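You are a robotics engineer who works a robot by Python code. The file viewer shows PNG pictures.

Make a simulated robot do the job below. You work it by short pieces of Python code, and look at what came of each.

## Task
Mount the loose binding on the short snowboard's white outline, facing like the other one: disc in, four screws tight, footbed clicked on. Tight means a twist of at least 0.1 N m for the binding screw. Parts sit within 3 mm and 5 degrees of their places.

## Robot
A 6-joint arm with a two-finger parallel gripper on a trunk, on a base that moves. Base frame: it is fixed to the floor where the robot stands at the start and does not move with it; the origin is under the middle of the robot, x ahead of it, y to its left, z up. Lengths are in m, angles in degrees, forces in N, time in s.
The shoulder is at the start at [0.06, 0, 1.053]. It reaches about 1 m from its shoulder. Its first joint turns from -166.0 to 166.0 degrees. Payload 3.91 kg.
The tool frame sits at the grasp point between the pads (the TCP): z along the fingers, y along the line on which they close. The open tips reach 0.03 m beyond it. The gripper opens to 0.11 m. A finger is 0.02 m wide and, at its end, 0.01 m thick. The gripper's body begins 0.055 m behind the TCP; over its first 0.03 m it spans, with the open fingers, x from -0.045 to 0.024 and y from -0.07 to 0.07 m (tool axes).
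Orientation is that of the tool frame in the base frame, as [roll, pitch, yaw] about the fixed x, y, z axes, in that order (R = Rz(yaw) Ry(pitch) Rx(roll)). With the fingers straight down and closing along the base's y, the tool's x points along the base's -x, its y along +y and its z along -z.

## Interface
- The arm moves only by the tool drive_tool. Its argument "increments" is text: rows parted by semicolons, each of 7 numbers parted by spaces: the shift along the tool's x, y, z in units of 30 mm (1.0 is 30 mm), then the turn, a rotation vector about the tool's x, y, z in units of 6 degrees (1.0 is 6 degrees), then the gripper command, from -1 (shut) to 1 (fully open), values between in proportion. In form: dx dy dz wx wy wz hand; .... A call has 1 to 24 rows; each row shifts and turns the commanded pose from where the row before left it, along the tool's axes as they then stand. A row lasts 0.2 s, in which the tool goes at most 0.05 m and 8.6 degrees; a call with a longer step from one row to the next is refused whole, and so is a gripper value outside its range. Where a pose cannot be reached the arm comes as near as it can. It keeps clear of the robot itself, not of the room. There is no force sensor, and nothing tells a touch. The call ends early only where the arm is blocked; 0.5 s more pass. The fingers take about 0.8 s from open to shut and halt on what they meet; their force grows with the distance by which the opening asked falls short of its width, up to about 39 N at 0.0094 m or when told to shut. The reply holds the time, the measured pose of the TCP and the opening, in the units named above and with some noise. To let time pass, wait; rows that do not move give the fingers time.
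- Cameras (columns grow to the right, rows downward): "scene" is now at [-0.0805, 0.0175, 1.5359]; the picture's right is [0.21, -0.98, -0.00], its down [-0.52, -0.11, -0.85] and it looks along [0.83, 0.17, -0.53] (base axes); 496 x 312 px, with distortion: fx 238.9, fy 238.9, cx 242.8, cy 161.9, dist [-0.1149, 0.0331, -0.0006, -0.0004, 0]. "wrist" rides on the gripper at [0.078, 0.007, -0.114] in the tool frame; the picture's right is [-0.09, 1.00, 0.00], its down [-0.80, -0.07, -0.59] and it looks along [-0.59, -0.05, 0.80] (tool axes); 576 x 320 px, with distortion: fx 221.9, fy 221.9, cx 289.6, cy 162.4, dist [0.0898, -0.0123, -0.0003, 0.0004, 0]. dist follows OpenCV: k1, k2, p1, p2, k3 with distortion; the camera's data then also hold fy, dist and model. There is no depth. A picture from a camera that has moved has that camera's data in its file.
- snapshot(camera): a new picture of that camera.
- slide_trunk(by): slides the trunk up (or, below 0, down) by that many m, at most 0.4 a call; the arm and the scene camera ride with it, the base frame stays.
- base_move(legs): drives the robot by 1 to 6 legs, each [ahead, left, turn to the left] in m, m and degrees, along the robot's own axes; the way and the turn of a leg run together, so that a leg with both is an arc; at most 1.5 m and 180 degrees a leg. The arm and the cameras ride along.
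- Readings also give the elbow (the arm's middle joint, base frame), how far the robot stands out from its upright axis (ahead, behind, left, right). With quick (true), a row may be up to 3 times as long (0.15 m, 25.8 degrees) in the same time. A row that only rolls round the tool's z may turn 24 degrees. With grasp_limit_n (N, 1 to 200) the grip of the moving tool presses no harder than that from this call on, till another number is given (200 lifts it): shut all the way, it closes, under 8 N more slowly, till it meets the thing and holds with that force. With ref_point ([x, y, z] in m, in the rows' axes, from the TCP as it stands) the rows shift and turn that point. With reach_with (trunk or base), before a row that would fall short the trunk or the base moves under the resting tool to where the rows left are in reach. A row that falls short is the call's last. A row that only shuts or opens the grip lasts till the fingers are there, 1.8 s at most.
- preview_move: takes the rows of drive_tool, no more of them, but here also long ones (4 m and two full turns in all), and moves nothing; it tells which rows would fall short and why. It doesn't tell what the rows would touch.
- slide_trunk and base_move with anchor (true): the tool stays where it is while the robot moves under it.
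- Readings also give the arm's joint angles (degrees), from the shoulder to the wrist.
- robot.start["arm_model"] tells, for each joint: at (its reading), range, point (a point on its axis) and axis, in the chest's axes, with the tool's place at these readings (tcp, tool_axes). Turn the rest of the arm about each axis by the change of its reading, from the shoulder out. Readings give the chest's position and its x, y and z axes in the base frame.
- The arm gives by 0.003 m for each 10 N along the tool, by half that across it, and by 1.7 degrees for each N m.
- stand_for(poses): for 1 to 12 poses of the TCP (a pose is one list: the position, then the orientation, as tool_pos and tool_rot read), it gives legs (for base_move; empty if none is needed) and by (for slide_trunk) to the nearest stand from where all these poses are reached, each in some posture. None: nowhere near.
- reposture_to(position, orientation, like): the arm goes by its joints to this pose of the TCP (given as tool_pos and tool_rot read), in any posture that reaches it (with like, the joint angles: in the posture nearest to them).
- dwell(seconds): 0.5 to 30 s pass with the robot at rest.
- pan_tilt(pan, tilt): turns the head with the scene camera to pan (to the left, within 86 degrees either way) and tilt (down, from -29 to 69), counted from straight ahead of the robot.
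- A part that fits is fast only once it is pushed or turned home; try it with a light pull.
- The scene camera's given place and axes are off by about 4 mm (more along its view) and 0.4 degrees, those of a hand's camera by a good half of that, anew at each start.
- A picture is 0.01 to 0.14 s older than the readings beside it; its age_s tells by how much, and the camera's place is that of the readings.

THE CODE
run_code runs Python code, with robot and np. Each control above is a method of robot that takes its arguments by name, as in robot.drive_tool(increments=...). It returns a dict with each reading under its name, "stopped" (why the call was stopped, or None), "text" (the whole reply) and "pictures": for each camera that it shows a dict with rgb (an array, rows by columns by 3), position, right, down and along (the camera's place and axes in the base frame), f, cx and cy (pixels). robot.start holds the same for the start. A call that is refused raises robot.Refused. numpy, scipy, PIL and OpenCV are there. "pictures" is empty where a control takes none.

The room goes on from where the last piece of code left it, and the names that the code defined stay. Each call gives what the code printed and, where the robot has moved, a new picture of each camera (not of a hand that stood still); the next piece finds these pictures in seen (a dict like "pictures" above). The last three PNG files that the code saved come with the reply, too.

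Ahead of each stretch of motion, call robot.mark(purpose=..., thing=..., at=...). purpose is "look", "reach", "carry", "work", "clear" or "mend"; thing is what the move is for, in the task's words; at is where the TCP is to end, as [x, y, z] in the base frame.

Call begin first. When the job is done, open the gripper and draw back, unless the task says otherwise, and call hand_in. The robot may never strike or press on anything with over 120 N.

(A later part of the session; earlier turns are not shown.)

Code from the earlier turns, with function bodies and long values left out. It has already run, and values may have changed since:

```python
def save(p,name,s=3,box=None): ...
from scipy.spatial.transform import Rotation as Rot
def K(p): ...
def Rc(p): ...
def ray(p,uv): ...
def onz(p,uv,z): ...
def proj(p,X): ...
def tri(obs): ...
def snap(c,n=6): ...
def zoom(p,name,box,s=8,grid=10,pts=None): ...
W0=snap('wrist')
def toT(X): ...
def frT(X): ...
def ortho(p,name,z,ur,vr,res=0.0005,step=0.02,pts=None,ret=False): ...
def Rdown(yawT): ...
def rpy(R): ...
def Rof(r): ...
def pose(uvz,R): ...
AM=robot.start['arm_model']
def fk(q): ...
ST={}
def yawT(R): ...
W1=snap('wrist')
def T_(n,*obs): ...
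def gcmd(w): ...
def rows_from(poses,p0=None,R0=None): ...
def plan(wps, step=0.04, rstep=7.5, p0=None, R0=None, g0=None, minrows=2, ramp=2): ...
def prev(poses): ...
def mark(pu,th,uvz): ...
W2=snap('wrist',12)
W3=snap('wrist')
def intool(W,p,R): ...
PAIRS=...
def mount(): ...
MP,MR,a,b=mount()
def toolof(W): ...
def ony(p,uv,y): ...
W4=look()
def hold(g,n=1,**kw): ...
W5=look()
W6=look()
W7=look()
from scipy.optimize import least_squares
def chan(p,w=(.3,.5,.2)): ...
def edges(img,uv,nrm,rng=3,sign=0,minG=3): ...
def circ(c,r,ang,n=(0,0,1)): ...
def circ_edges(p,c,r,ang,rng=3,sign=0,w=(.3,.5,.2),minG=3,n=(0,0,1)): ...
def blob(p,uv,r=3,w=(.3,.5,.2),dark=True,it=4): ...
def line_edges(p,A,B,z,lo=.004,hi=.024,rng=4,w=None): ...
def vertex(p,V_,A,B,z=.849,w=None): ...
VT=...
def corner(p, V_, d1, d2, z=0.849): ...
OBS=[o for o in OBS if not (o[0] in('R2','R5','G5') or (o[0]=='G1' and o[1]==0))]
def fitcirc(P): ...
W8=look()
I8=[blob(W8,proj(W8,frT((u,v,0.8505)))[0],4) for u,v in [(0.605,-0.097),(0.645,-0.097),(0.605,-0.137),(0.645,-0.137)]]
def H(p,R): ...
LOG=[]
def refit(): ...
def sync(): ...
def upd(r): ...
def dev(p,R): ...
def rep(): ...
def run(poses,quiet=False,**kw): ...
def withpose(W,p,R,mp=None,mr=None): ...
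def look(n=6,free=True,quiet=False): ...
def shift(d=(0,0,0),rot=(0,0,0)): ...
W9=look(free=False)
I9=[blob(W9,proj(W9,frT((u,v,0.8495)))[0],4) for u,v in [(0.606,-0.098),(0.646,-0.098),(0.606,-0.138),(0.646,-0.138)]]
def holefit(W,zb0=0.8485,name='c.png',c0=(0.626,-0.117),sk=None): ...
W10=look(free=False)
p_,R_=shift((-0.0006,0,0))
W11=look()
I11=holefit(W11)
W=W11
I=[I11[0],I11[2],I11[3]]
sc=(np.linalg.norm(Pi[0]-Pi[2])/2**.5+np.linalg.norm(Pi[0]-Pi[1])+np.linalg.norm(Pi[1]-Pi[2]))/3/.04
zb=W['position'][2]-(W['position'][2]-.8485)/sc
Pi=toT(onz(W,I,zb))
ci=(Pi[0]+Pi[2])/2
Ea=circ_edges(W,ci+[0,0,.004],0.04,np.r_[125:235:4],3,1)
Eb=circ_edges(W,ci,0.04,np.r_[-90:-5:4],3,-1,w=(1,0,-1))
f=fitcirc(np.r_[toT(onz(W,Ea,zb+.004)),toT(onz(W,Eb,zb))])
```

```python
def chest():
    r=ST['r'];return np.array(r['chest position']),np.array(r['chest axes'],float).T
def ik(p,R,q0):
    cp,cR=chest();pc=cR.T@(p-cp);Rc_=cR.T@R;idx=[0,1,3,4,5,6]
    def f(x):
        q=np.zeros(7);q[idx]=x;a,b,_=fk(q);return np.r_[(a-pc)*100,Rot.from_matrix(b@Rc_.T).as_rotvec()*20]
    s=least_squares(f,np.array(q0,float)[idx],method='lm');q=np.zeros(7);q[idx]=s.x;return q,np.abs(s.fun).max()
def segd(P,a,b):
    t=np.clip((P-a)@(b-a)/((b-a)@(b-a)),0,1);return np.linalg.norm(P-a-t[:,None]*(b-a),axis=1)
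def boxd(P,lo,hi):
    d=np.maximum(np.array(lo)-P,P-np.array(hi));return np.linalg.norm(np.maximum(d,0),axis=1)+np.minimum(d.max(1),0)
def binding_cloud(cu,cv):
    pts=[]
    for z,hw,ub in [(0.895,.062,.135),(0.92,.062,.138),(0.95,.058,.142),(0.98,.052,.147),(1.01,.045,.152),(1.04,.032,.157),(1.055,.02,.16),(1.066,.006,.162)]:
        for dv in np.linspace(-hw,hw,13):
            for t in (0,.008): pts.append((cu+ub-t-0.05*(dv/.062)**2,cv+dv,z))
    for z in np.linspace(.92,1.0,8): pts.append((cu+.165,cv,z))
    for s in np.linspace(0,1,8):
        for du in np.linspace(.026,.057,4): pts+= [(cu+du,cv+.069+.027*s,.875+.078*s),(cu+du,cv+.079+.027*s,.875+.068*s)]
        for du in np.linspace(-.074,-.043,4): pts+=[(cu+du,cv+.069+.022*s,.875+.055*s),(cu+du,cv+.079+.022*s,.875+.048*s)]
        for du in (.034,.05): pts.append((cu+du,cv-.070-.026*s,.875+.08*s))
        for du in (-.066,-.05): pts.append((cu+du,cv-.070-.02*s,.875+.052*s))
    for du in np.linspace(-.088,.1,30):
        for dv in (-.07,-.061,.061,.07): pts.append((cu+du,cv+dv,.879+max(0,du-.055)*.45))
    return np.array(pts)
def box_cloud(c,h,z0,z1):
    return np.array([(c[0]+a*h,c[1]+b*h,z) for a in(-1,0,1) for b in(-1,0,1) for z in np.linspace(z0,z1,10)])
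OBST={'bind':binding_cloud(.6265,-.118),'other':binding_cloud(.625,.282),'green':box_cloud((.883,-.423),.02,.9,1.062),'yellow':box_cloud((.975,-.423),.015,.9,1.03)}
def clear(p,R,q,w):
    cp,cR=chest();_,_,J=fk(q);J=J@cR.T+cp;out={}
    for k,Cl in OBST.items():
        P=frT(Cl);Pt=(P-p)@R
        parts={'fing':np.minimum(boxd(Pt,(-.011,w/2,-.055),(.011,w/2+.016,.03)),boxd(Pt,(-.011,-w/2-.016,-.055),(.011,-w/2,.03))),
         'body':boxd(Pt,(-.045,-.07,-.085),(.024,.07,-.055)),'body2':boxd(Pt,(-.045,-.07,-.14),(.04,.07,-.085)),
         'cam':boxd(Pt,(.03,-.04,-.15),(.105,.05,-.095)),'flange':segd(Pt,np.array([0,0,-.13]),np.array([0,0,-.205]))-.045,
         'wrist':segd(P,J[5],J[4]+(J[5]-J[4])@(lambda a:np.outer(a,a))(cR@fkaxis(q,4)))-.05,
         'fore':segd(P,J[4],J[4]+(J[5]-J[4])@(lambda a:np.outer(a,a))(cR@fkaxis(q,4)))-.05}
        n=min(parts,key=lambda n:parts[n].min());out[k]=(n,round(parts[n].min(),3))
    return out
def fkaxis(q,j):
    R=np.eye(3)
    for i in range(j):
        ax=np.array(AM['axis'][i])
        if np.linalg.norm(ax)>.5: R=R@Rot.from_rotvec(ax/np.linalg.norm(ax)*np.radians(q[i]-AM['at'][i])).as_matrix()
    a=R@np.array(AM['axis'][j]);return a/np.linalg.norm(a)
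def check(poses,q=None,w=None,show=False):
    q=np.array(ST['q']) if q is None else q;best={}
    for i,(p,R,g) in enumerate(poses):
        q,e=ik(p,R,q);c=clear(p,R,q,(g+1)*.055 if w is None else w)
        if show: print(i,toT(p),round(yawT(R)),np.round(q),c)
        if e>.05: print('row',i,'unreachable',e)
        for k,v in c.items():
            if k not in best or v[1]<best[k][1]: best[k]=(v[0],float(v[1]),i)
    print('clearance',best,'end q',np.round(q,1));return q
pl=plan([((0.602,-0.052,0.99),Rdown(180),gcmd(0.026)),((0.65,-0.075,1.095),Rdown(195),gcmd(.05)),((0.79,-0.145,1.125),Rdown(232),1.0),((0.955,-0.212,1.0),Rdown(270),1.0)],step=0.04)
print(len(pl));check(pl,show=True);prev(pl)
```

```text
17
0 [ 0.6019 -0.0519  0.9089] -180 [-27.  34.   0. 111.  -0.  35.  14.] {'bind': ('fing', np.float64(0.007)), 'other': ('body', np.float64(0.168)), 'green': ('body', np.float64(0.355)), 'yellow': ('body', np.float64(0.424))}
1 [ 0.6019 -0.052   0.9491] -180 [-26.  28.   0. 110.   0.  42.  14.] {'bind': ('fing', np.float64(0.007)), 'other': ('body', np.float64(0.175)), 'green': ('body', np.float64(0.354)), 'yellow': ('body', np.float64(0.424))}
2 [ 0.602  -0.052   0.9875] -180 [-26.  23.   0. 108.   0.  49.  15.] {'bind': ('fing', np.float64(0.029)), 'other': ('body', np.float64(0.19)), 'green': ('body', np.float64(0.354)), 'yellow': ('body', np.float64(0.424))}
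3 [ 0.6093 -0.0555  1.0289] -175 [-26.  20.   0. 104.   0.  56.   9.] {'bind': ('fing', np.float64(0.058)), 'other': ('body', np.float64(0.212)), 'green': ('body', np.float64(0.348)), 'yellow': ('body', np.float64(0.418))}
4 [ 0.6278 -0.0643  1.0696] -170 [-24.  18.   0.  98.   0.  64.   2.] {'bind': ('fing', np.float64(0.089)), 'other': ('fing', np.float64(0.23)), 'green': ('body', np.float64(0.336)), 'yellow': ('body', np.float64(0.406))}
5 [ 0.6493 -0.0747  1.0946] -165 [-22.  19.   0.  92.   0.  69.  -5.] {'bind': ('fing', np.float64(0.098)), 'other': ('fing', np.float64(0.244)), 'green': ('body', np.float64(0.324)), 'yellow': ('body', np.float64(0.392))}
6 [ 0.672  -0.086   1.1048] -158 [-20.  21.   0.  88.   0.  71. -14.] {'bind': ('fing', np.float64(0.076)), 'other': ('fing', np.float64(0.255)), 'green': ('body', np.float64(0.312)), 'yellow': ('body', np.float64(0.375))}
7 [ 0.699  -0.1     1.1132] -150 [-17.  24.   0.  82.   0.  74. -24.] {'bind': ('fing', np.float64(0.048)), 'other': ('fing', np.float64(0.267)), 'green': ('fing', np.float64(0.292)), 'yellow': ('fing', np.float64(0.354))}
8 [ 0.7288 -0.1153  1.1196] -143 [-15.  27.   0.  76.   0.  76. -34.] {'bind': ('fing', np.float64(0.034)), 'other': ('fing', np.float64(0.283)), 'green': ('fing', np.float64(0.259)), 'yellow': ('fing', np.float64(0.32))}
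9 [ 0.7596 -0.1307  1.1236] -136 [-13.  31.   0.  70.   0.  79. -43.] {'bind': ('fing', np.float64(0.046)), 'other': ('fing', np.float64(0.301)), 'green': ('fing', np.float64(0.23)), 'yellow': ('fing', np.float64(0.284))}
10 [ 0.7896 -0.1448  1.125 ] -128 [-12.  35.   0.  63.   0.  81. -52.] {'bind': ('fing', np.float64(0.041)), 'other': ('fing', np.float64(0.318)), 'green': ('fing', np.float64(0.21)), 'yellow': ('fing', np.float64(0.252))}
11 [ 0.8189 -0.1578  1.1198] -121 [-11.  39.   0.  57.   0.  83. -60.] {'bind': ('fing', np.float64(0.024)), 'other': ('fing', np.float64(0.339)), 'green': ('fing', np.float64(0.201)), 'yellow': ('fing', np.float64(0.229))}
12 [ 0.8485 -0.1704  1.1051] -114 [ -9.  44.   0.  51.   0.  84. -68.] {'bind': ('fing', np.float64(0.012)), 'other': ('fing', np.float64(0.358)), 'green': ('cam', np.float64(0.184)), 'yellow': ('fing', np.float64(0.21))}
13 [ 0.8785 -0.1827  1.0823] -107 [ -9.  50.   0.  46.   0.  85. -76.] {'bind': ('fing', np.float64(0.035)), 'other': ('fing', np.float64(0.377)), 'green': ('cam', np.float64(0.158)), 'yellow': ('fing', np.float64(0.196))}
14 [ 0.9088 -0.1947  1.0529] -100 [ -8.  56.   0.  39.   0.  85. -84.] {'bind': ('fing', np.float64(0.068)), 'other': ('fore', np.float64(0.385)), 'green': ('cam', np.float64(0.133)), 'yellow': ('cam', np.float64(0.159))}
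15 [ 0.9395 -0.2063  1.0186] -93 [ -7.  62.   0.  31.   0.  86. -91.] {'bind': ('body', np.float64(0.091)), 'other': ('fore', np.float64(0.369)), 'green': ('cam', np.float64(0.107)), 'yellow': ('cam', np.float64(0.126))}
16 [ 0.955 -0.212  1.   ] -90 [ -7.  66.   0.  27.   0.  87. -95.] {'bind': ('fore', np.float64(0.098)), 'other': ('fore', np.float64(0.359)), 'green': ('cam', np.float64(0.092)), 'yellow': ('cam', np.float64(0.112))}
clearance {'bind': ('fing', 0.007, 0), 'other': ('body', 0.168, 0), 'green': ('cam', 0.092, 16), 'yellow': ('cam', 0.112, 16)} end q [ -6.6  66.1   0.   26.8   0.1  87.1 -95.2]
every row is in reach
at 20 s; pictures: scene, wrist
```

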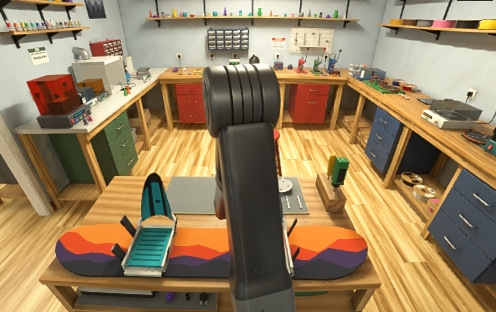

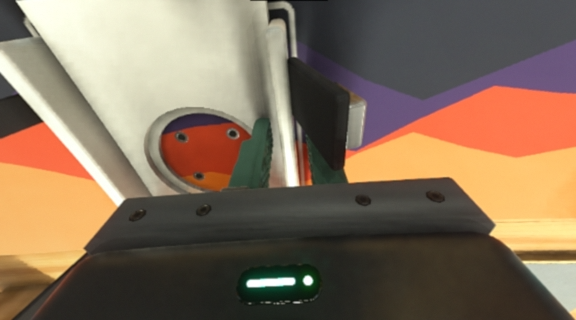

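```python
mark('clear','loose binding',(0.63,-0.075,1.09))
pl=plan([((0.602,-0.052,0.99),Rdown(180),gcmd(0.026)),((0.63,-0.075,1.09),Rdown(192),gcmd(.08))],step=0.04)
check(pl);r=run(pl)
W12=look();S12=snap('scene');save(W12,'a.png',3)
ortho(W12,'o1.png',0.8525,(0.5,0.78),(-0.26,0.02),0.00025,0.02);
```

```text
clearance {'bind': ('fing', 0.007, 0), 'other': ('body', 0.168, 0), 'green': ('body', 0.331, 6), 'yellow': ('body', 0.402, 6)} end q [-22.1  16.9   0.   95.6   0.1  67.5  -1.8]
t 22.7 cmd [ 0.63  -0.075  1.09 ] yaw -168.0 read-cmd [ 0.9  1.5 -1.3] [-0.04  0.2   0.  ] open 0.0801 q [-22.5, 17.0, 0.0, 95.7, -0.1, 67.4, -1.3] stopped None
  cam-cmd [ 0.3  1.1 -0.7] [-0.16  0.07  0.1 ] fused [ 0.6304 -0.0741  1.0893]
at 23 s; pictures: scene, wrist, a.png, o1.png
```

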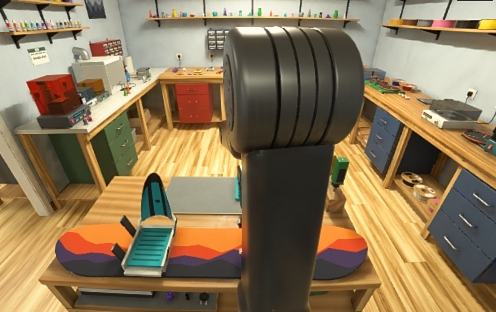

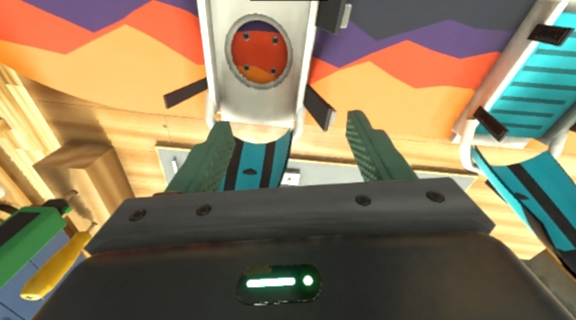

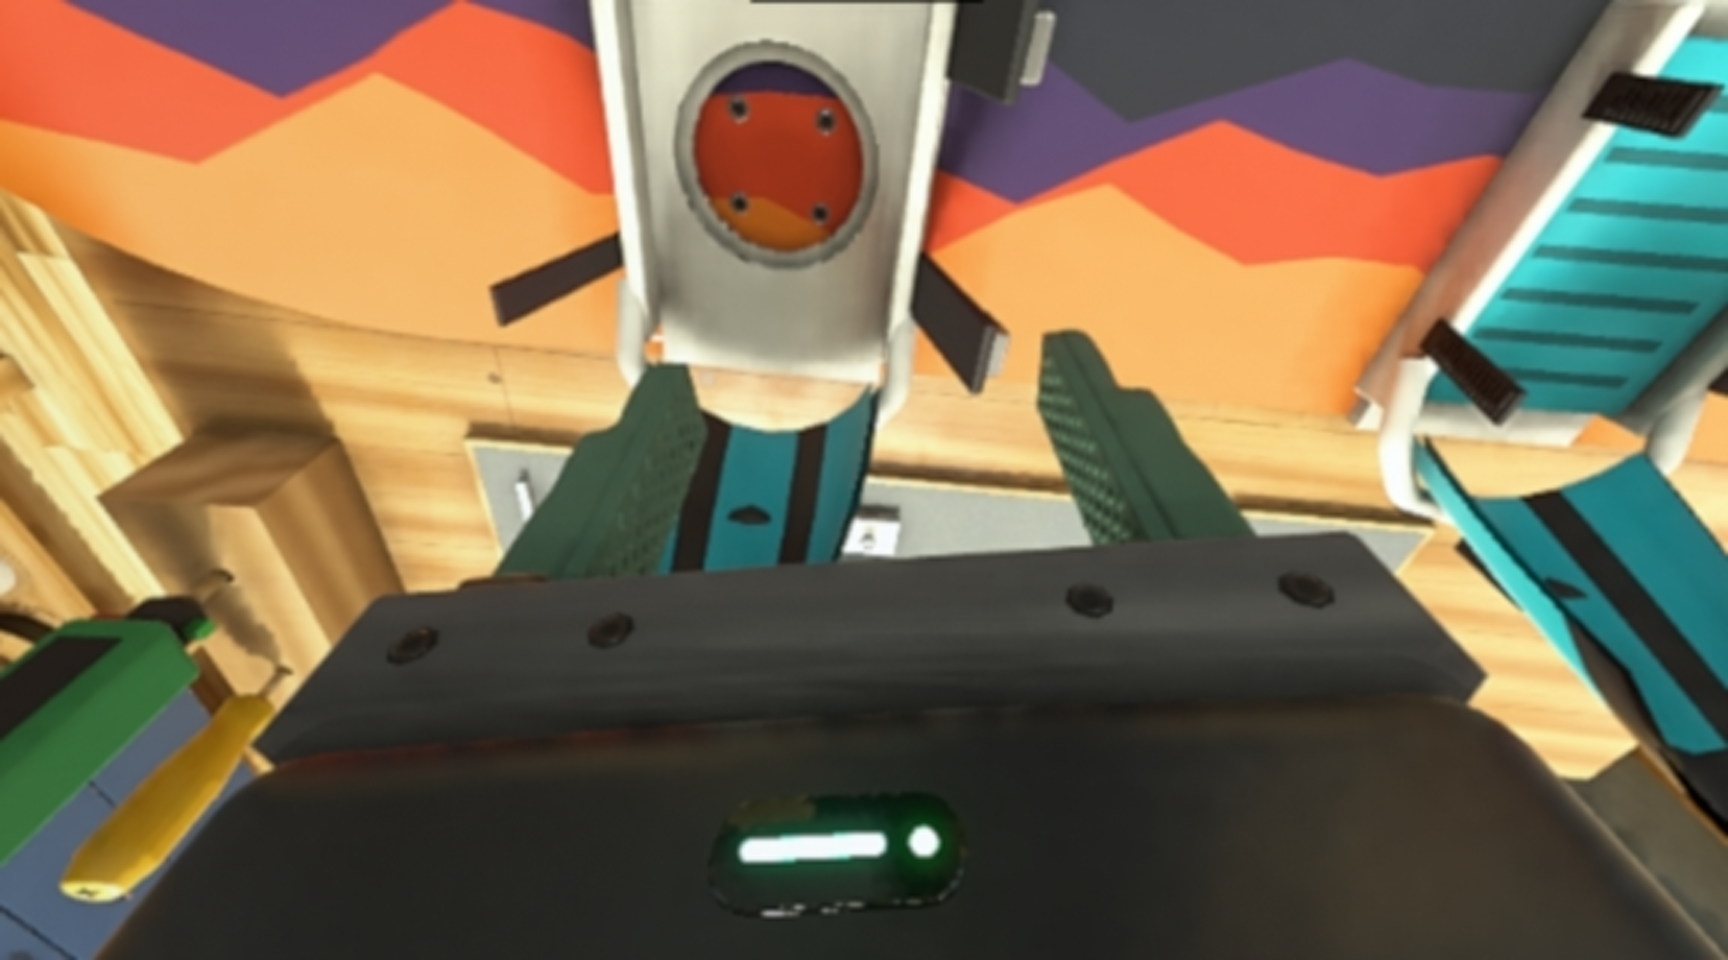

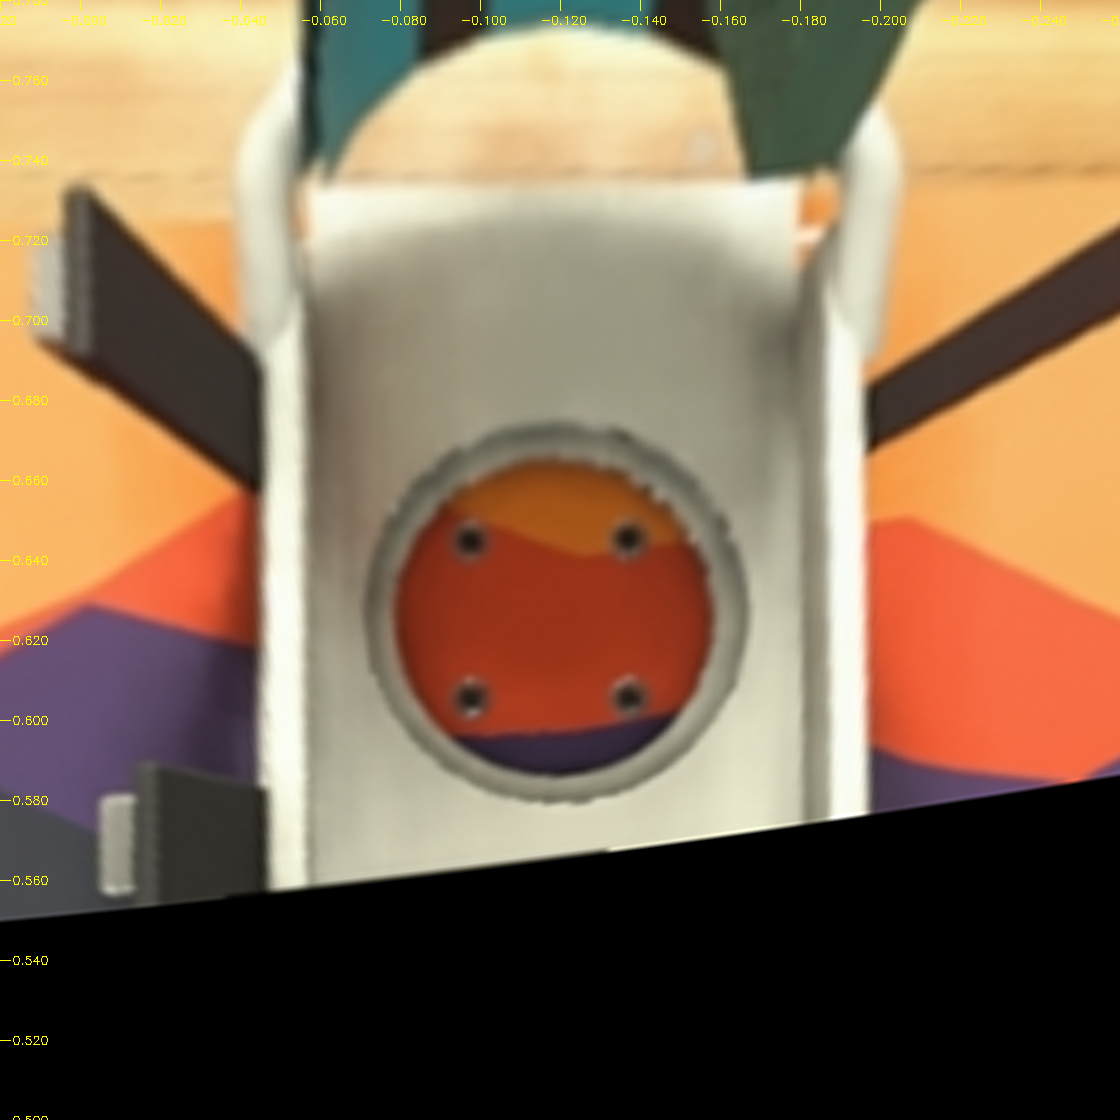

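```python
W=W12;I12=[blob(W,proj(W,frT((0.6255+a,-0.1175+b,.8485)))[0],2.5) for a,b in [(-.02,.02),(.02,.02),(-.02,-.02),(.02,-.02)]]
Pi=toT(onz(W,I12,.8485));ci=Pi.mean(0);print(Pi,ci,Pi[1]+Pi[3]-Pi[0]-Pi[2],Pi[0]+Pi[1]-Pi[2]-Pi[3])
Ea=circ_edges(W,ci+[0,0,.004],0.04,np.r_[100:260:4],2,1,w=(0,.5,.5));Eb=circ_edges(W,ci,0.04,np.r_[-80:80:4],2,1,w=(0,0,1))
f=fitcirc(np.r_[toT(onz(W,Ea,.8525)),toT(onz(W,Eb,.8485))]);print(f,(f[0][:2]-ci[:2])*1e3)
Eo=circ_edges(W,ci+[0,0,.008],0.047,np.r_[0:360:4],2,1);f=fitcirc(toT(onz(W,Eo,.8565)));print(f,(f[0][:2]-ci[:2])*1e3)
zoom(W,'a.png',(215,5,305,100),12,10,np.r_[Ea,Eb,Eo,I12]);zoom(W,'b.png',(0,135,130,310),8,10)
```

```text
[[ 0.6061 -0.0977  0.8485]
 [ 0.6458 -0.0977  0.8485]
 [ 0.6062 -0.1378  0.8485]
 [ 0.6465 -0.1376  0.8485]] [ 0.6262 -0.1177  0.8485] [0.08   0.0002 0.    ] [-0.0009  0.0801  0.    ]
(array([ 0.6263, -0.1185,  0.0402]), np.float64(0.0002845975301016696)) [ 0.1025 -0.851 ]
(array([ 0.6261, -0.1186,  0.0475]), np.float64(0.0003229575189265087)) [-0.036  -0.8642]
at 23 s; pictures: a.png, b.png
```

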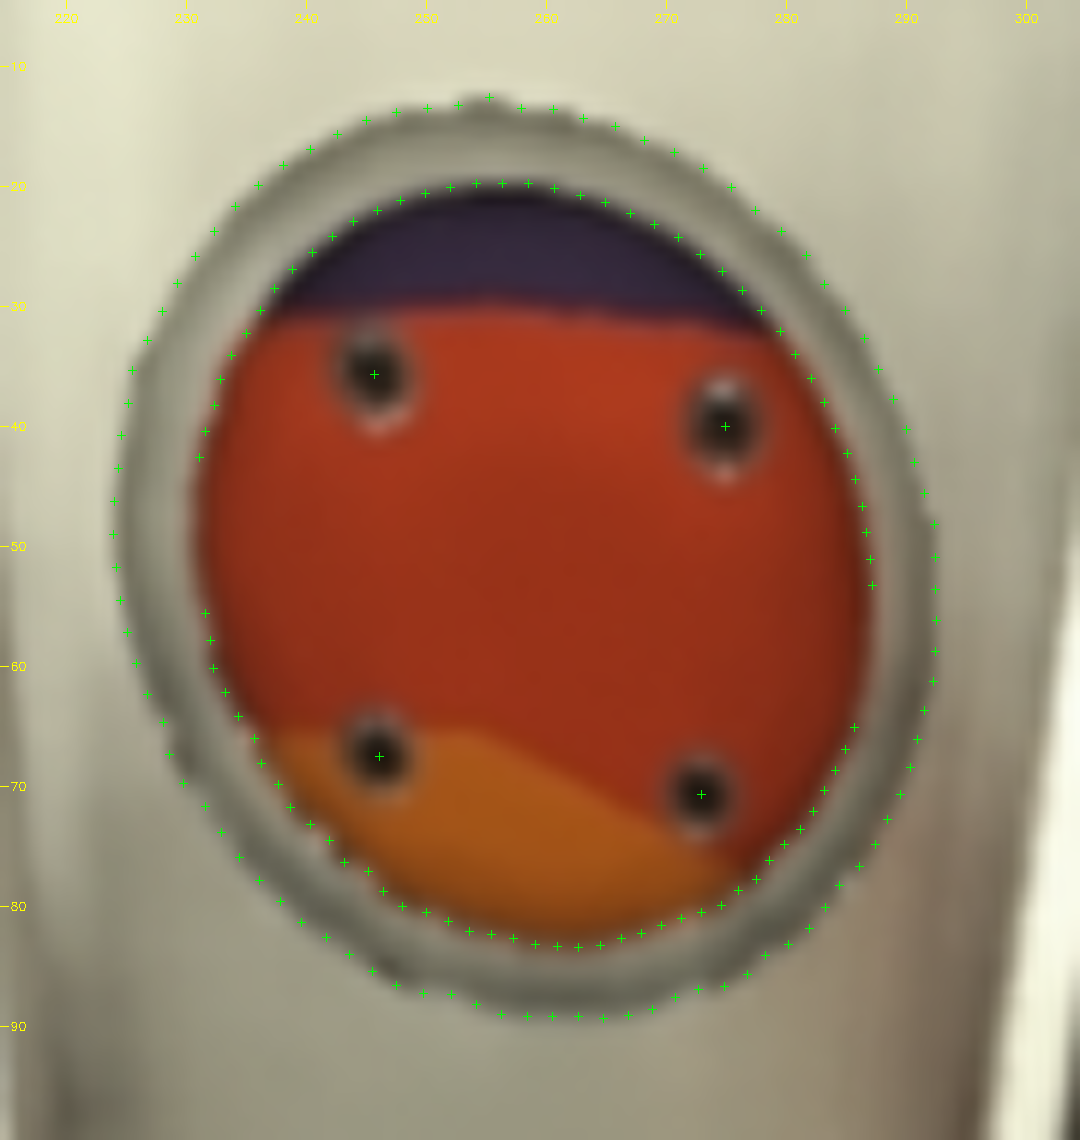

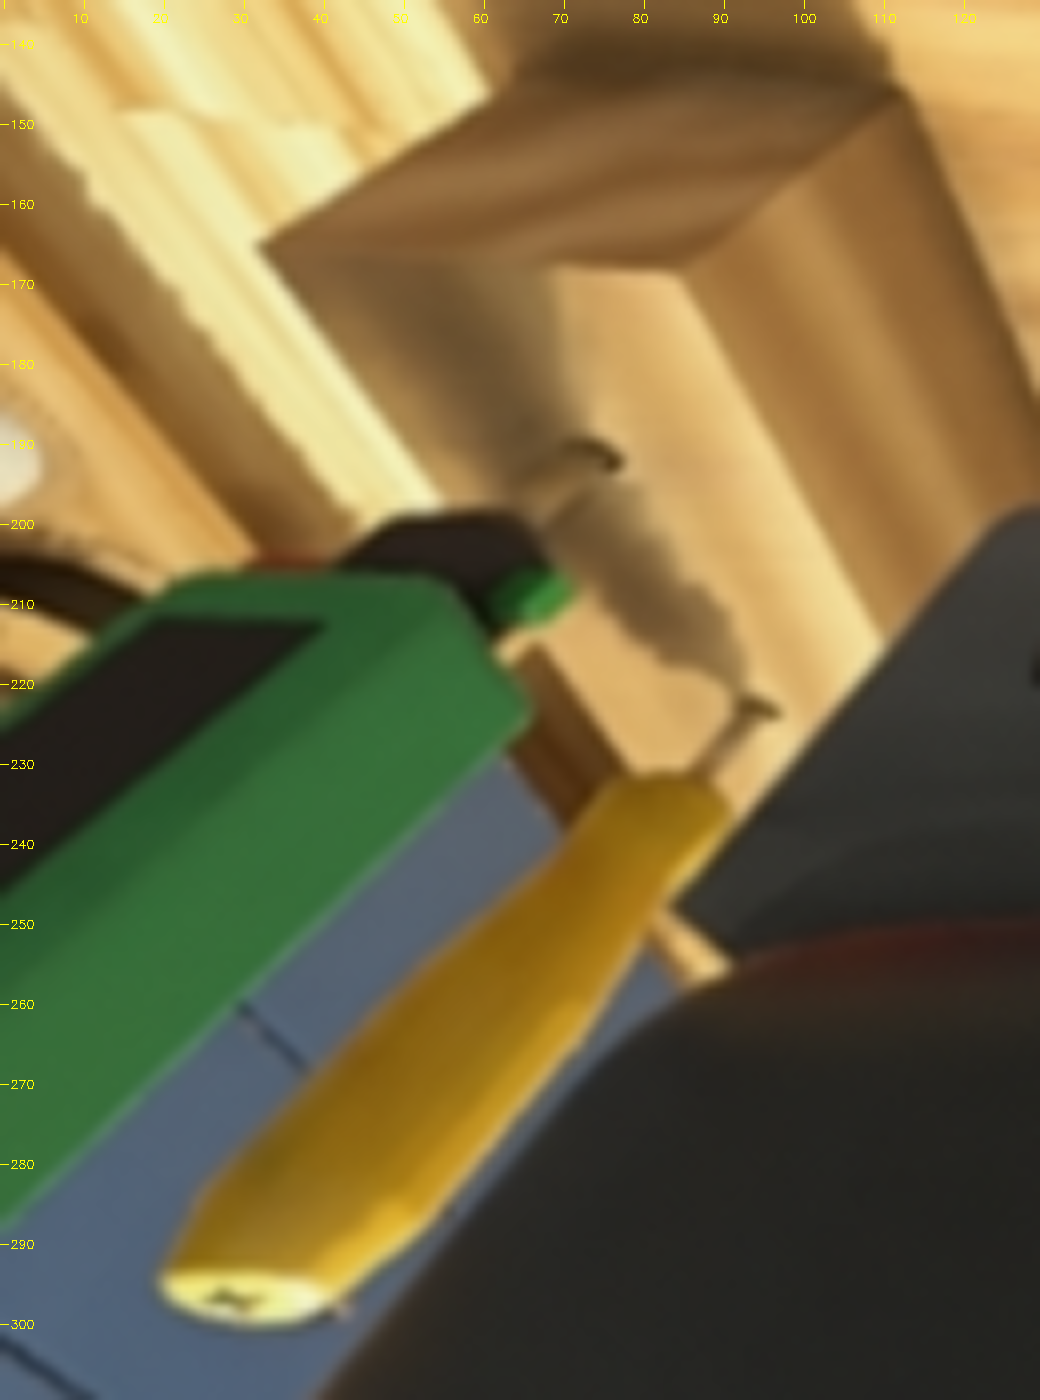

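```python
mark('reach','disc',(0.973,-0.21,0.887))
pl=plan([((0.70,-0.11,1.13),Rdown(208),gcmd(.09)),((0.84,-0.175,1.135),Rdown(242),1.0),((0.965,-0.212,0.995),Rdown(270),1.0)],step=0.04)
check(pl);r=run(pl)
W13=look();S13=snap('scene');save(W13,'a.png',3)
zoom(W13,'b.png',(225,30,355,160),9,10)
```

```text
clearance {'bind': ('fing', 0.039, 6), 'other': ('fing', 0.242, 0), 'green': ('cam', 0.091, 12), 'yellow': ('cam', 0.109, 12)} end q [ -6.7  68.3   0.   23.    0.1  88.7 -95.1]
t 26.4 cmd [ 0.965 -0.212  0.995] yaw -90.0 read-cmd [ 0.1  0.7 -0.1] [-0.1 -0.1 -0.1] open 0.1076 q [-6.9, 67.6, 0.0, 24.2, -0.1, 87.9, -94.8] stopped None
  cam-cmd [1.7 0.3 0.2] [-0.06 -0.29 -0.07] fused [ 0.9656 -0.2117  0.995 ]
at 26 s; pictures: scene, wrist, a.png, b.png
```

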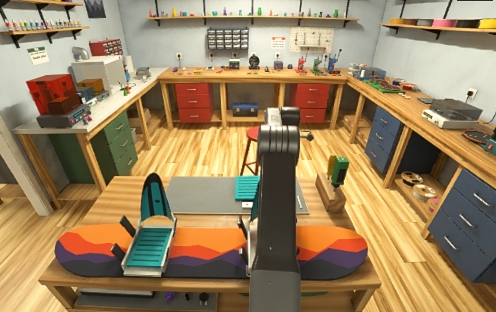

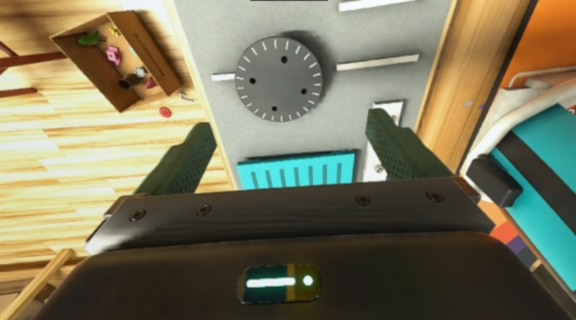

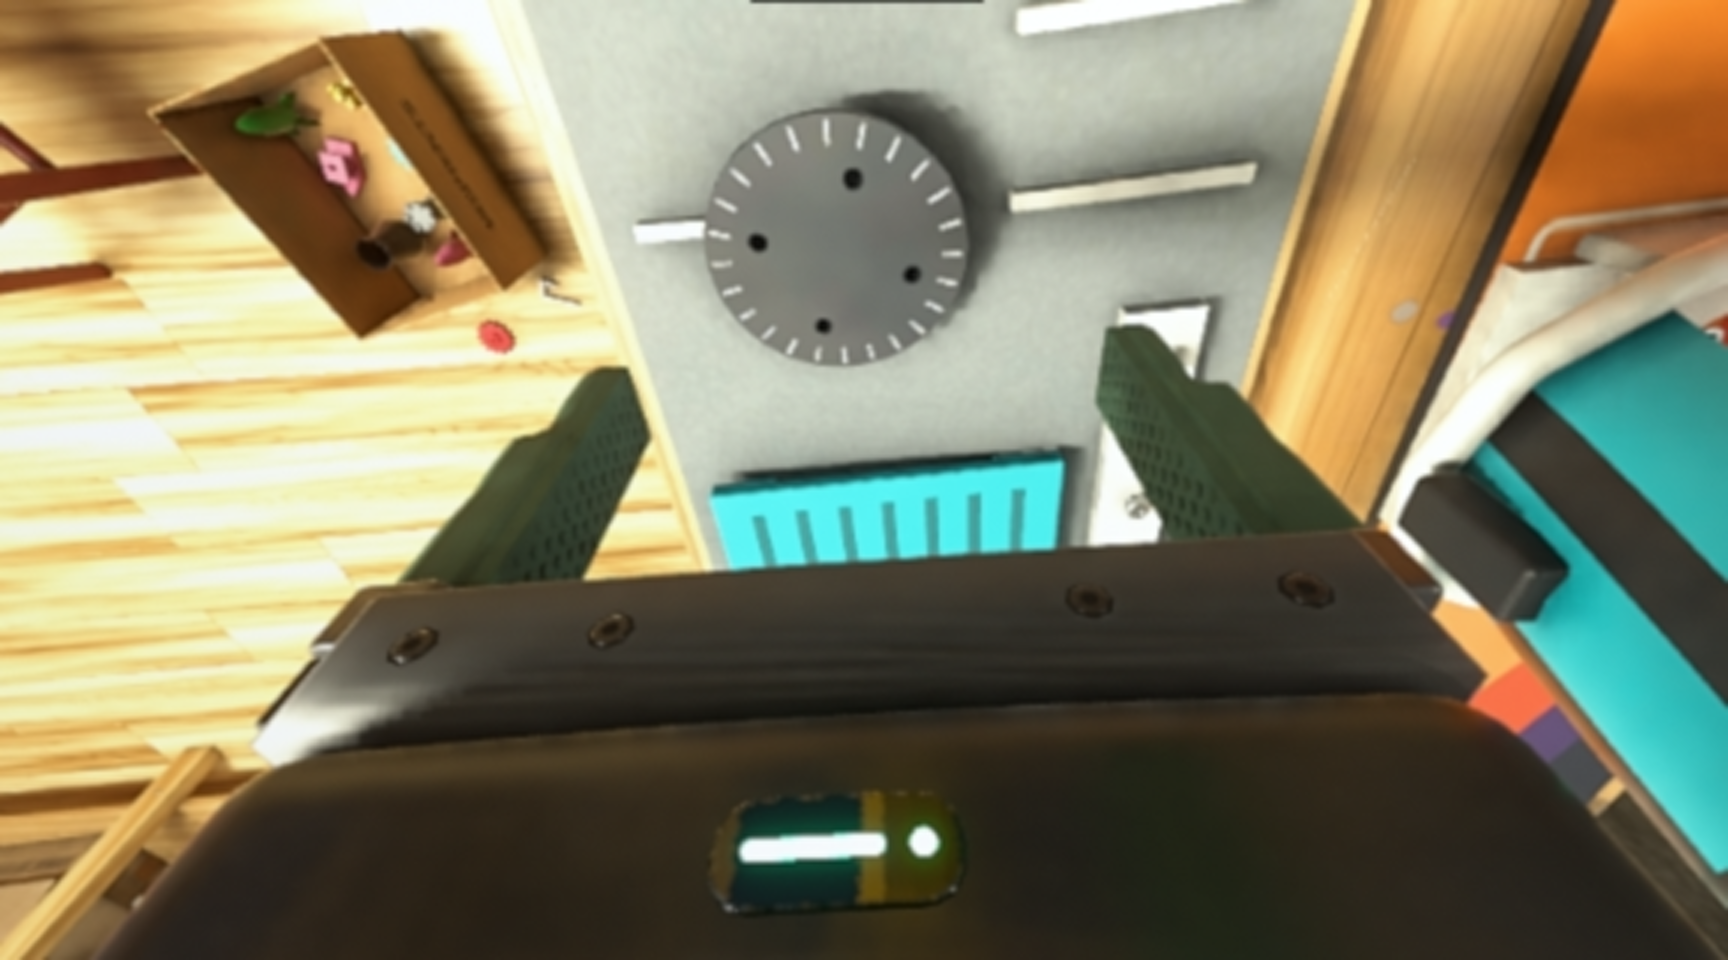

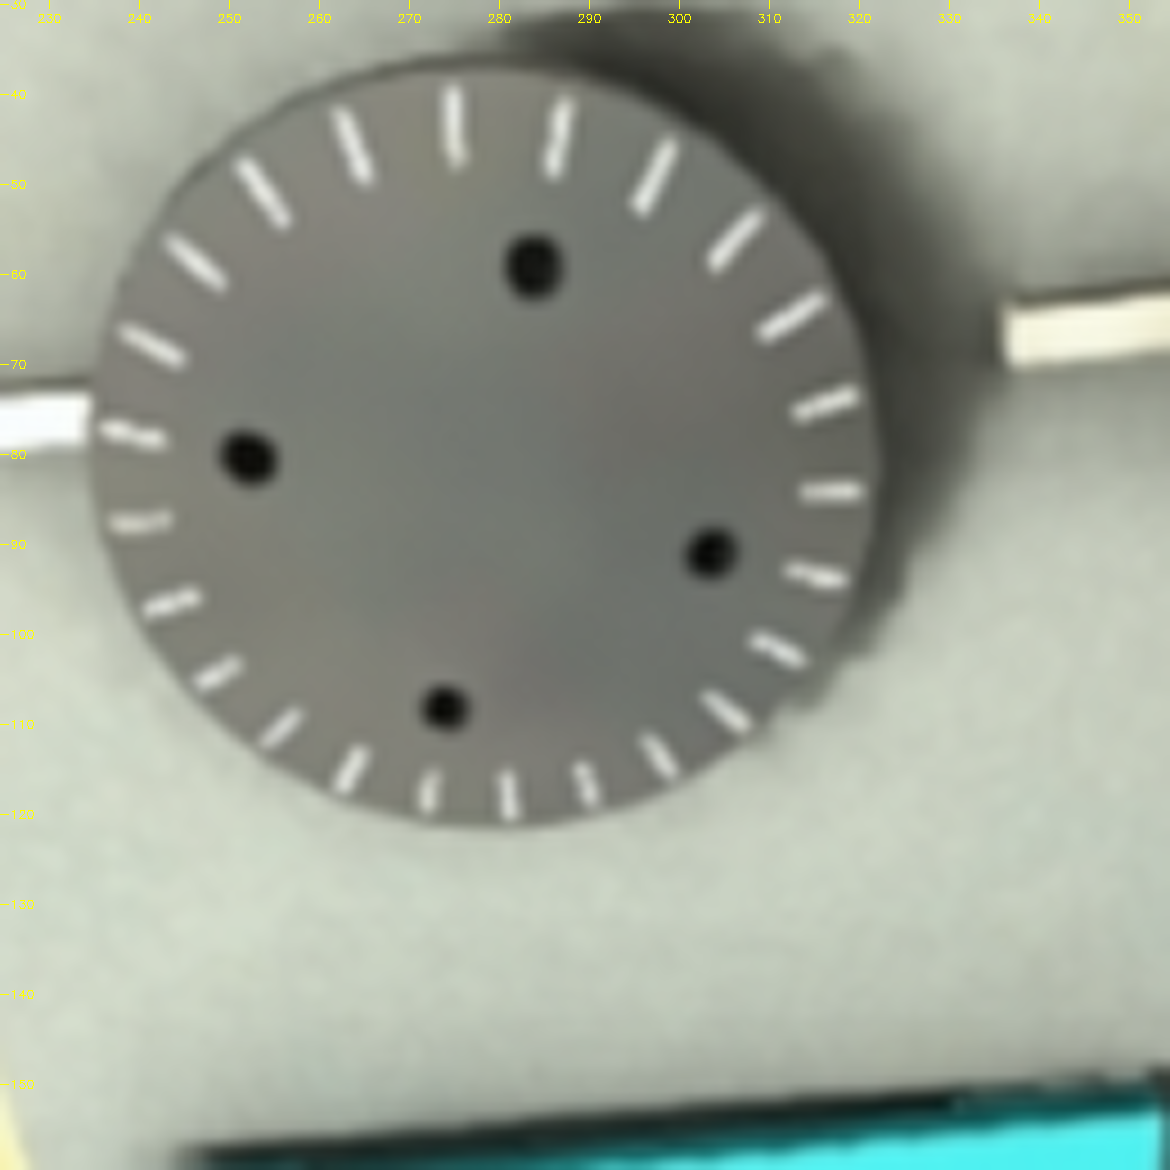

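```python
# fused tool poses of the early views
def fused(W,rd,Dk):
    c=ST['C0']@Dk;cp,cR=toolof(W)
    p=(cp+rd[0]+c[:3,3])/3;R=Rot.from_matrix([cR,rd[1],c[:3,:3]]).mean([.55,.35,.1]).as_matrix();return withpose(W,p,R)
refit()
VW={}
VW[1]=fused(W1,PAIRS[1][1:],np.eye(4))
for i,W in zip(range(2,9),(W2,W3,W4,W5,W6,W7,W8)): VW[i]=fused(W,PAIRS[i][1:],LOG[i-2][0])
p_,R_=toolof(W0);VW[0]=withpose(W0,(p_+PAIRS[0][1])/2,R_)
VW.update({9:W9,10:W10,11:W11,12:W12,13:W13})
for k,q in zip(['I0','I1','I2','I3'],I12): OBS.append((k,12,q))
for i,I in((9,I9),(8,I8)):
    for k,q in zip(['I0','I1','I2','I3'],I):
        if k!='I1': OBS.append((k,i,q))
for k,(V_,A,B,vs,w) in VT.items():
    if k in('R1','P1','G1','P0'):
        for i in (12,9):
            r=vertex(VW[i],V_,A,B,w=w)
            if r is not None and r[2]<.0002: print(k,i,r[0],r[1]);OBS.append((k,i,r[0]))
DH13=[blob(W13,q,5) for q in [(303.5,91),(283.8,59.3),(252.2,80.6),(274,108.2)]]
DH2=[blob(W2,q,2.5) for q in [(273,162),(253.4,169),(261,182.7),(279.7,176.2)]]
for j in range(4): OBS+=[('D%d'%j,13,DH13[j]),('D%d'%j,2,DH2[j])]
b=blob(W13,(468,104),6,(0,0,1),False);print(b,toT(onz(W13,b,.838)));OBS.append(('K2',13,b))
def ba(verbose=True):
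    names=sorted(set(o[0] for o in OBS));names=[n for n in names if sum(o[0]==n for o in OBS)>1]
    obs=[o for o in OBS if o[0] in names];views=sorted(set(o[1] for o in obs))
    X0=np.array([tri([(VW[i],q) for k,i,q in obs if k==n])[0] for n in names])
    for j,n in enumerate(names):
        if n[0] in 'IRPGC': o=[o for o in obs if o[0]==n][0];X0[j]=onz(VW[o[1]],o[2],.8485)
    nv=len(views)
    def unpack(x):
        mp=MP+x[:3]*1e-3;mr=Rot.from_rotvec(np.radians(x[3:6])).as_matrix()@MR
        cams={}
        for a,i in enumerate(views):
            d=x[7+6*a:13+6*a];cams[i]=withpose(VW[i],VW[i]['tp']+d[:3]*1e-3,Rot.from_rotvec(np.radians(d[3:])).as_matrix()@VW[i]['tR'],mp,mr)
        return mp,mr,.8485+x[6]*1e-3,cams,X0+x[7+6*nv:].reshape(-1,3)*1e-3
    def f(x):
        mp,mr,zb,cams,X=unpack(x);r=[x[:3]/2.5,x[3:6]/.25,(x[7:7+6*nv].reshape(-1,6)/[.55,.55,.55,.08,.08,.08]).ravel()]
        for i in views:
            oo=[o for o in obs if o[1]==i];r.append(((proj(cams[i],[X[names.index(o[0])] for o in oo])-np.array([o[2] for o in oo]))/.3).ravel())
        for j,n in enumerate(names):
            if n[0] in 'IRPGC': r.append([(X[j,2]-zb)/.0003])
        for pre,order in (('I',(0,1,3,2)),('D',(0,1,2,3))):
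            P=[X[names.index(pre+str(k))] for k in order]
            r.append([(np.linalg.norm(P[k]-P[k-1])-.04)/.0001 for k in range(4)]+[(np.linalg.norm(P[k]-P[k+2])-.04*2**.5)/.0001 for k in range(2)])
        return np.concatenate(r)
    s=least_squares(f,np.zeros(7+6*nv+3*len(names)),loss='soft_l1');mp,mr,zb,cams,X=unpack(s.x)
    sd=np.sqrt(np.diag(np.linalg.inv(s.jac.T@s.jac)))
    print('mount d',s.x[:7],'sd',sd[:7],'cost',s.cost,len(s.fun))
    if verbose:
        for j,n in enumerate(names): print(n,toT(X[j]),[(i,np.round(proj(cams[i],X[j])[0]-q,1).tolist()) for k,i,q in obs if k==n])
        for a,i in enumerate(views): print(i,s.x[7+6*a:13+6*a])
    return mp,mr,zb,cams,dict(zip(names,toT(X)))
res=ba()
```

```text
R1 12 [414.5836  88.1175] [0.6473 0.1226]
R1 9 [518.1186 154.5311] [0.6466 0.1233]
P1 12 [406.7692  39.3117] [0.5862 0.0813]
P1 9 [496.4132  81.0523] [0.5858 0.0819]
P0 12 [459.8288  58.4558] [0.6025 0.1644]
G1 12 [375.7504  40.5785] [0.5914 0.0404]
G1 9 [424.3516  96.0735] [0.591  0.0412]
[467.5695 103.3745] [ 0.7542 -0.1592  0.838 ]
mount d [-2.2477  0.4869  0.0625 -0.1376 -0.2575 -0.1404  1.1   ] sd [0.7866 0.7118 2.4952 0.0891 0.1375 0.1147 2.562 ] cost 13.859450614884437 209
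C1 [ 0.7247 -0.0436  0.8496] [(1, [-0.1, -0.0]), (2, [0.1, 0.0])]
D0 [ 0.9498 -0.2003  0.8619] [(13, [0.0, -0.0]), (2, [-0.0, 0.0])]
D1 [ 0.968  -0.2353  0.8681] [(13, [-0.0, 0.0]), (2, [0.0, -0.1])]
D2 [ 1.0036 -0.2173  0.8653] [(13, [0.0, -0.1]), (2, [0.1, 0.1])]
D3 [ 0.9854 -0.1823  0.859 ] [(13, [0.0, -0.0]), (2, [-0.0, 0.1])]
G1 [0.5948 0.0421 0.8496] [(7, [0.0, 0.0]), (12, [0.0, 0.0]), (9, [-0.0, -0.0])]
I0 [ 0.6097 -0.0963  0.8496] [(7, [-0.2, 0.1]), (1, [0.0, 0.1]), (0, [-0.1, 0.0]), (12, [-0.1, -0.0]), (9, [0.0, 0.0]), (8, [-0.1, -0.2])]
I1 [ 0.6496 -0.096   0.8496] [(7, [-0.0, 0.0]), (1, [-0.0, -0.0]), (12, [-0.0, 0.2])]
I2 [ 0.6099 -0.1363  0.8497] [(7, [0.2, 0.0]), (1, [0.1, -0.1]), (12, [-0.1, 0.0]), (9, [-0.0, 0.1]), (8, [0.1, -0.1])]
I3 [ 0.6499 -0.136   0.8495] [(7, [-0.0, -0.3]), (1, [0.1, 0.0]), (12, [-0.1, -0.2]), (9, [-0.0, 0.1]), (8, [0.1, 0.2])]
K1 [0.7359 0.1092 0.8409] [(2, [-0.2, -0.0]), (3, [-0.2, 0.2]), (4, [-0.1, 0.1]), (5, [0.0, -0.0]), (6, [0.4, -0.1])]
K2 [ 0.7543 -0.1567  0.8412] [(1, [-0.1, 0.0]), (2, [-0.1, -0.1]), (13, [-0.0, 0.1])]
K3 [0.7833 0.1521 0.8416] [(3, [0.0, 0.0]), (4, [0.0, -0.0]), (5, [-0.0, 0.0])]
P0 [0.6056 0.1662 0.8496] [(3, [0.0, 0.1]), (12, [-0.1, -0.0])]
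P1 [0.5896 0.0829 0.8496] [(0, [0.1, -0.1]), (7, [-0.0, -0.0]), (12, [-0.0, 0.1]), (9, [-0.0, 0.0])]
R1 [0.6507 0.1251 0.8496] [(3, [0.2, -0.2]), (4, [-0.0, -0.0]), (6, [-0.1, -0.0]), (7, [0.0, 0.0]), (12, [0.3, 0.1]), (9, [0.0, -0.0])]
0 [-0.185   0.1449  0.1226  0.0414  0.0136  0.0487]
1 [-0.0633  0.2123  0.1028  0.0255  0.0139 -0.0117]
2 [ 0.1977 -0.0522 -0.1096 -0.0274 -0.0313 -0.0152]
3 [-0.2025  0.0408  0.3383  0.0031  0.0382  0.0178]
4 [ 0.5538  0.1844 -0.3213  0.0106 -0.0335  0.0006]
5 [ 0.0035  0.0353  0.046   0.0003  0.0016 -0.0014]
6 [-0.4824 -0.7106 -0.1328 -0.0146 -0.0059  0.0007]
7 [-0.0678 -0.1737 -0.5439  0.0113  0.0093 -0.014 ]
8 [-0.5325  0.414  -0.4266  0.0129  0.0052  0.0061]
9 [ 1.0887 -0.099   0.5629 -0.0159 -0.0186  0.0264]
12 [ 0.2473 -0.5283  0.2917 -0.0252 -0.0209 -0.0099]
13 [-0.0557  0.229   0.0319  0.0122  0.0124 -0.0303]
at 26 s; pictures: none, as the robot has not moved
```

```python
CP,CR,ZB,cams,PT=res
for i in cams: VW[i]=cams[i]
CT=withpose(W3,np.zeros(3),np.eye(3))
for n,a,b,w in [('front50',(250,119),(324.6,112.7),.052),('back50',(255,143),(323.8,136),.052),('front110',(207.5,122),(369.8,108.7),.1122),('back110',(215.3,145),(366.6,134),.1122)]:
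    da,db=ray(CT,a)[0],ray(CT,b)[0]
    s=np.linalg.lstsq(np.c_[-da,db],np.array([0,w,0]),rcond=None)[0]
    print(n,CP+s[0]*da,CP+s[1]*db)
Dp=np.array([PT['D%d'%j] for j in range(4)]);dc=Dp.mean(0);dn=np.cross(Dp[2]-Dp[0],Dp[3]-Dp[1]);dn/=np.linalg.norm(dn);print(dc,dn,np.degrees(np.arccos(abs(dn[2]))))
def onplane(p,uv,c,n):
    d=toT(ray(p,uv));o=toT(np.array(p['position']));return o+d*(((np.array(c)-o)@n)/(d@n))[:,None]
W=VW[13]
Er=circ_edges(W,dc,0.0465,np.r_[-130:175:5],3,0,n=dn);P=onplane(W,Er,dc,dn);rr=np.linalg.norm(P-dc,axis=1);print(np.round(rr*1e3,1))
zoom(W,'b.png',(225,30,355,160),9,10,Er)
bit=[T_('bit1 far end',(VW[2],(265,143.5)),(W,(336.5,66.5))),T_('bit1 near end',(VW[2],(269.6,101.3)),(W,(418,57.5))),T_('bit2 far end',(VW[2],(237.2,139.5)),(W,(339.5,7)))]
T_('footbed nr',(VW[2],(326.5,141.3)),(W,(354.5,153)));T_('block nr',(VW[2],(296.6,108.6)),(W,(402.5,102.3)));T_('block fr',(VW[2],(293.7,125.5)),(W,(374.5,103.5)))
print('bit3 end',toT(onz(W,(212,78.3),0.853)))
zoom(W,'a.png',(345,90,435,190),12,10)
```

```text
front50 [ 0.0086 -0.0256  0.0296] [0.0087 0.0264 0.0296]
back50 [-0.0114 -0.0258  0.03  ] [-0.0103  0.0261  0.0307]
front110 [ 0.0086 -0.0556  0.0297] [0.0085 0.0566 0.0297]
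back110 [-0.0101 -0.0555  0.0292] [-0.0105  0.0567  0.0289]
[ 0.9767 -0.2088  0.8636] [-0.0086  0.171   0.9852] 9.855900200641889
[47.3 47.4 47.3 47.5 47.3 47.1 46.8 46.5 48.3 48.1 48.1 48.  48.  48.  47.7 47.8 47.4 47.4 47.3 47.  47.  49.3 46.7 46.9 46.8 47.  47.1 46.8 47.
 47.1 46.8 47.  47.  46.9 46.9 47.2 46.8 47.2 47.4 46.8 46.9 47.3 46.8 47.1 47.1 47.2 47.2 47.1 47.2 47.5 47.2 47.2 48.1 47.8 50.3 45.5 50.1 50.
 45.7 47.1 47.3]
bit1 far end [ 0.9139 -0.2203  0.8571] [-0.25 -0.15 -0.17  0.54]
bit1 near end [ 0.8334 -0.2206  0.8585] [ 0.05  0.03  0.05 -0.09]
bit2 far end [ 0.9139 -0.27    0.8577] [-0.17 -0.07 -0.12  0.45]
footbed nr [ 0.8867 -0.1124  0.8639] [ 0.  0.  0. -0.]
block nr [ 0.8379 -0.1754  0.8591] [ 0.26  0.18  0.22 -0.46]
block fr [ 0.8687 -0.1755  0.8578] [-0.34 -0.24 -0.26  0.62]
bit3 end [ 1.0495 -0.2193  0.853 ]
at 26 s; pictures: b.png, a.png
```

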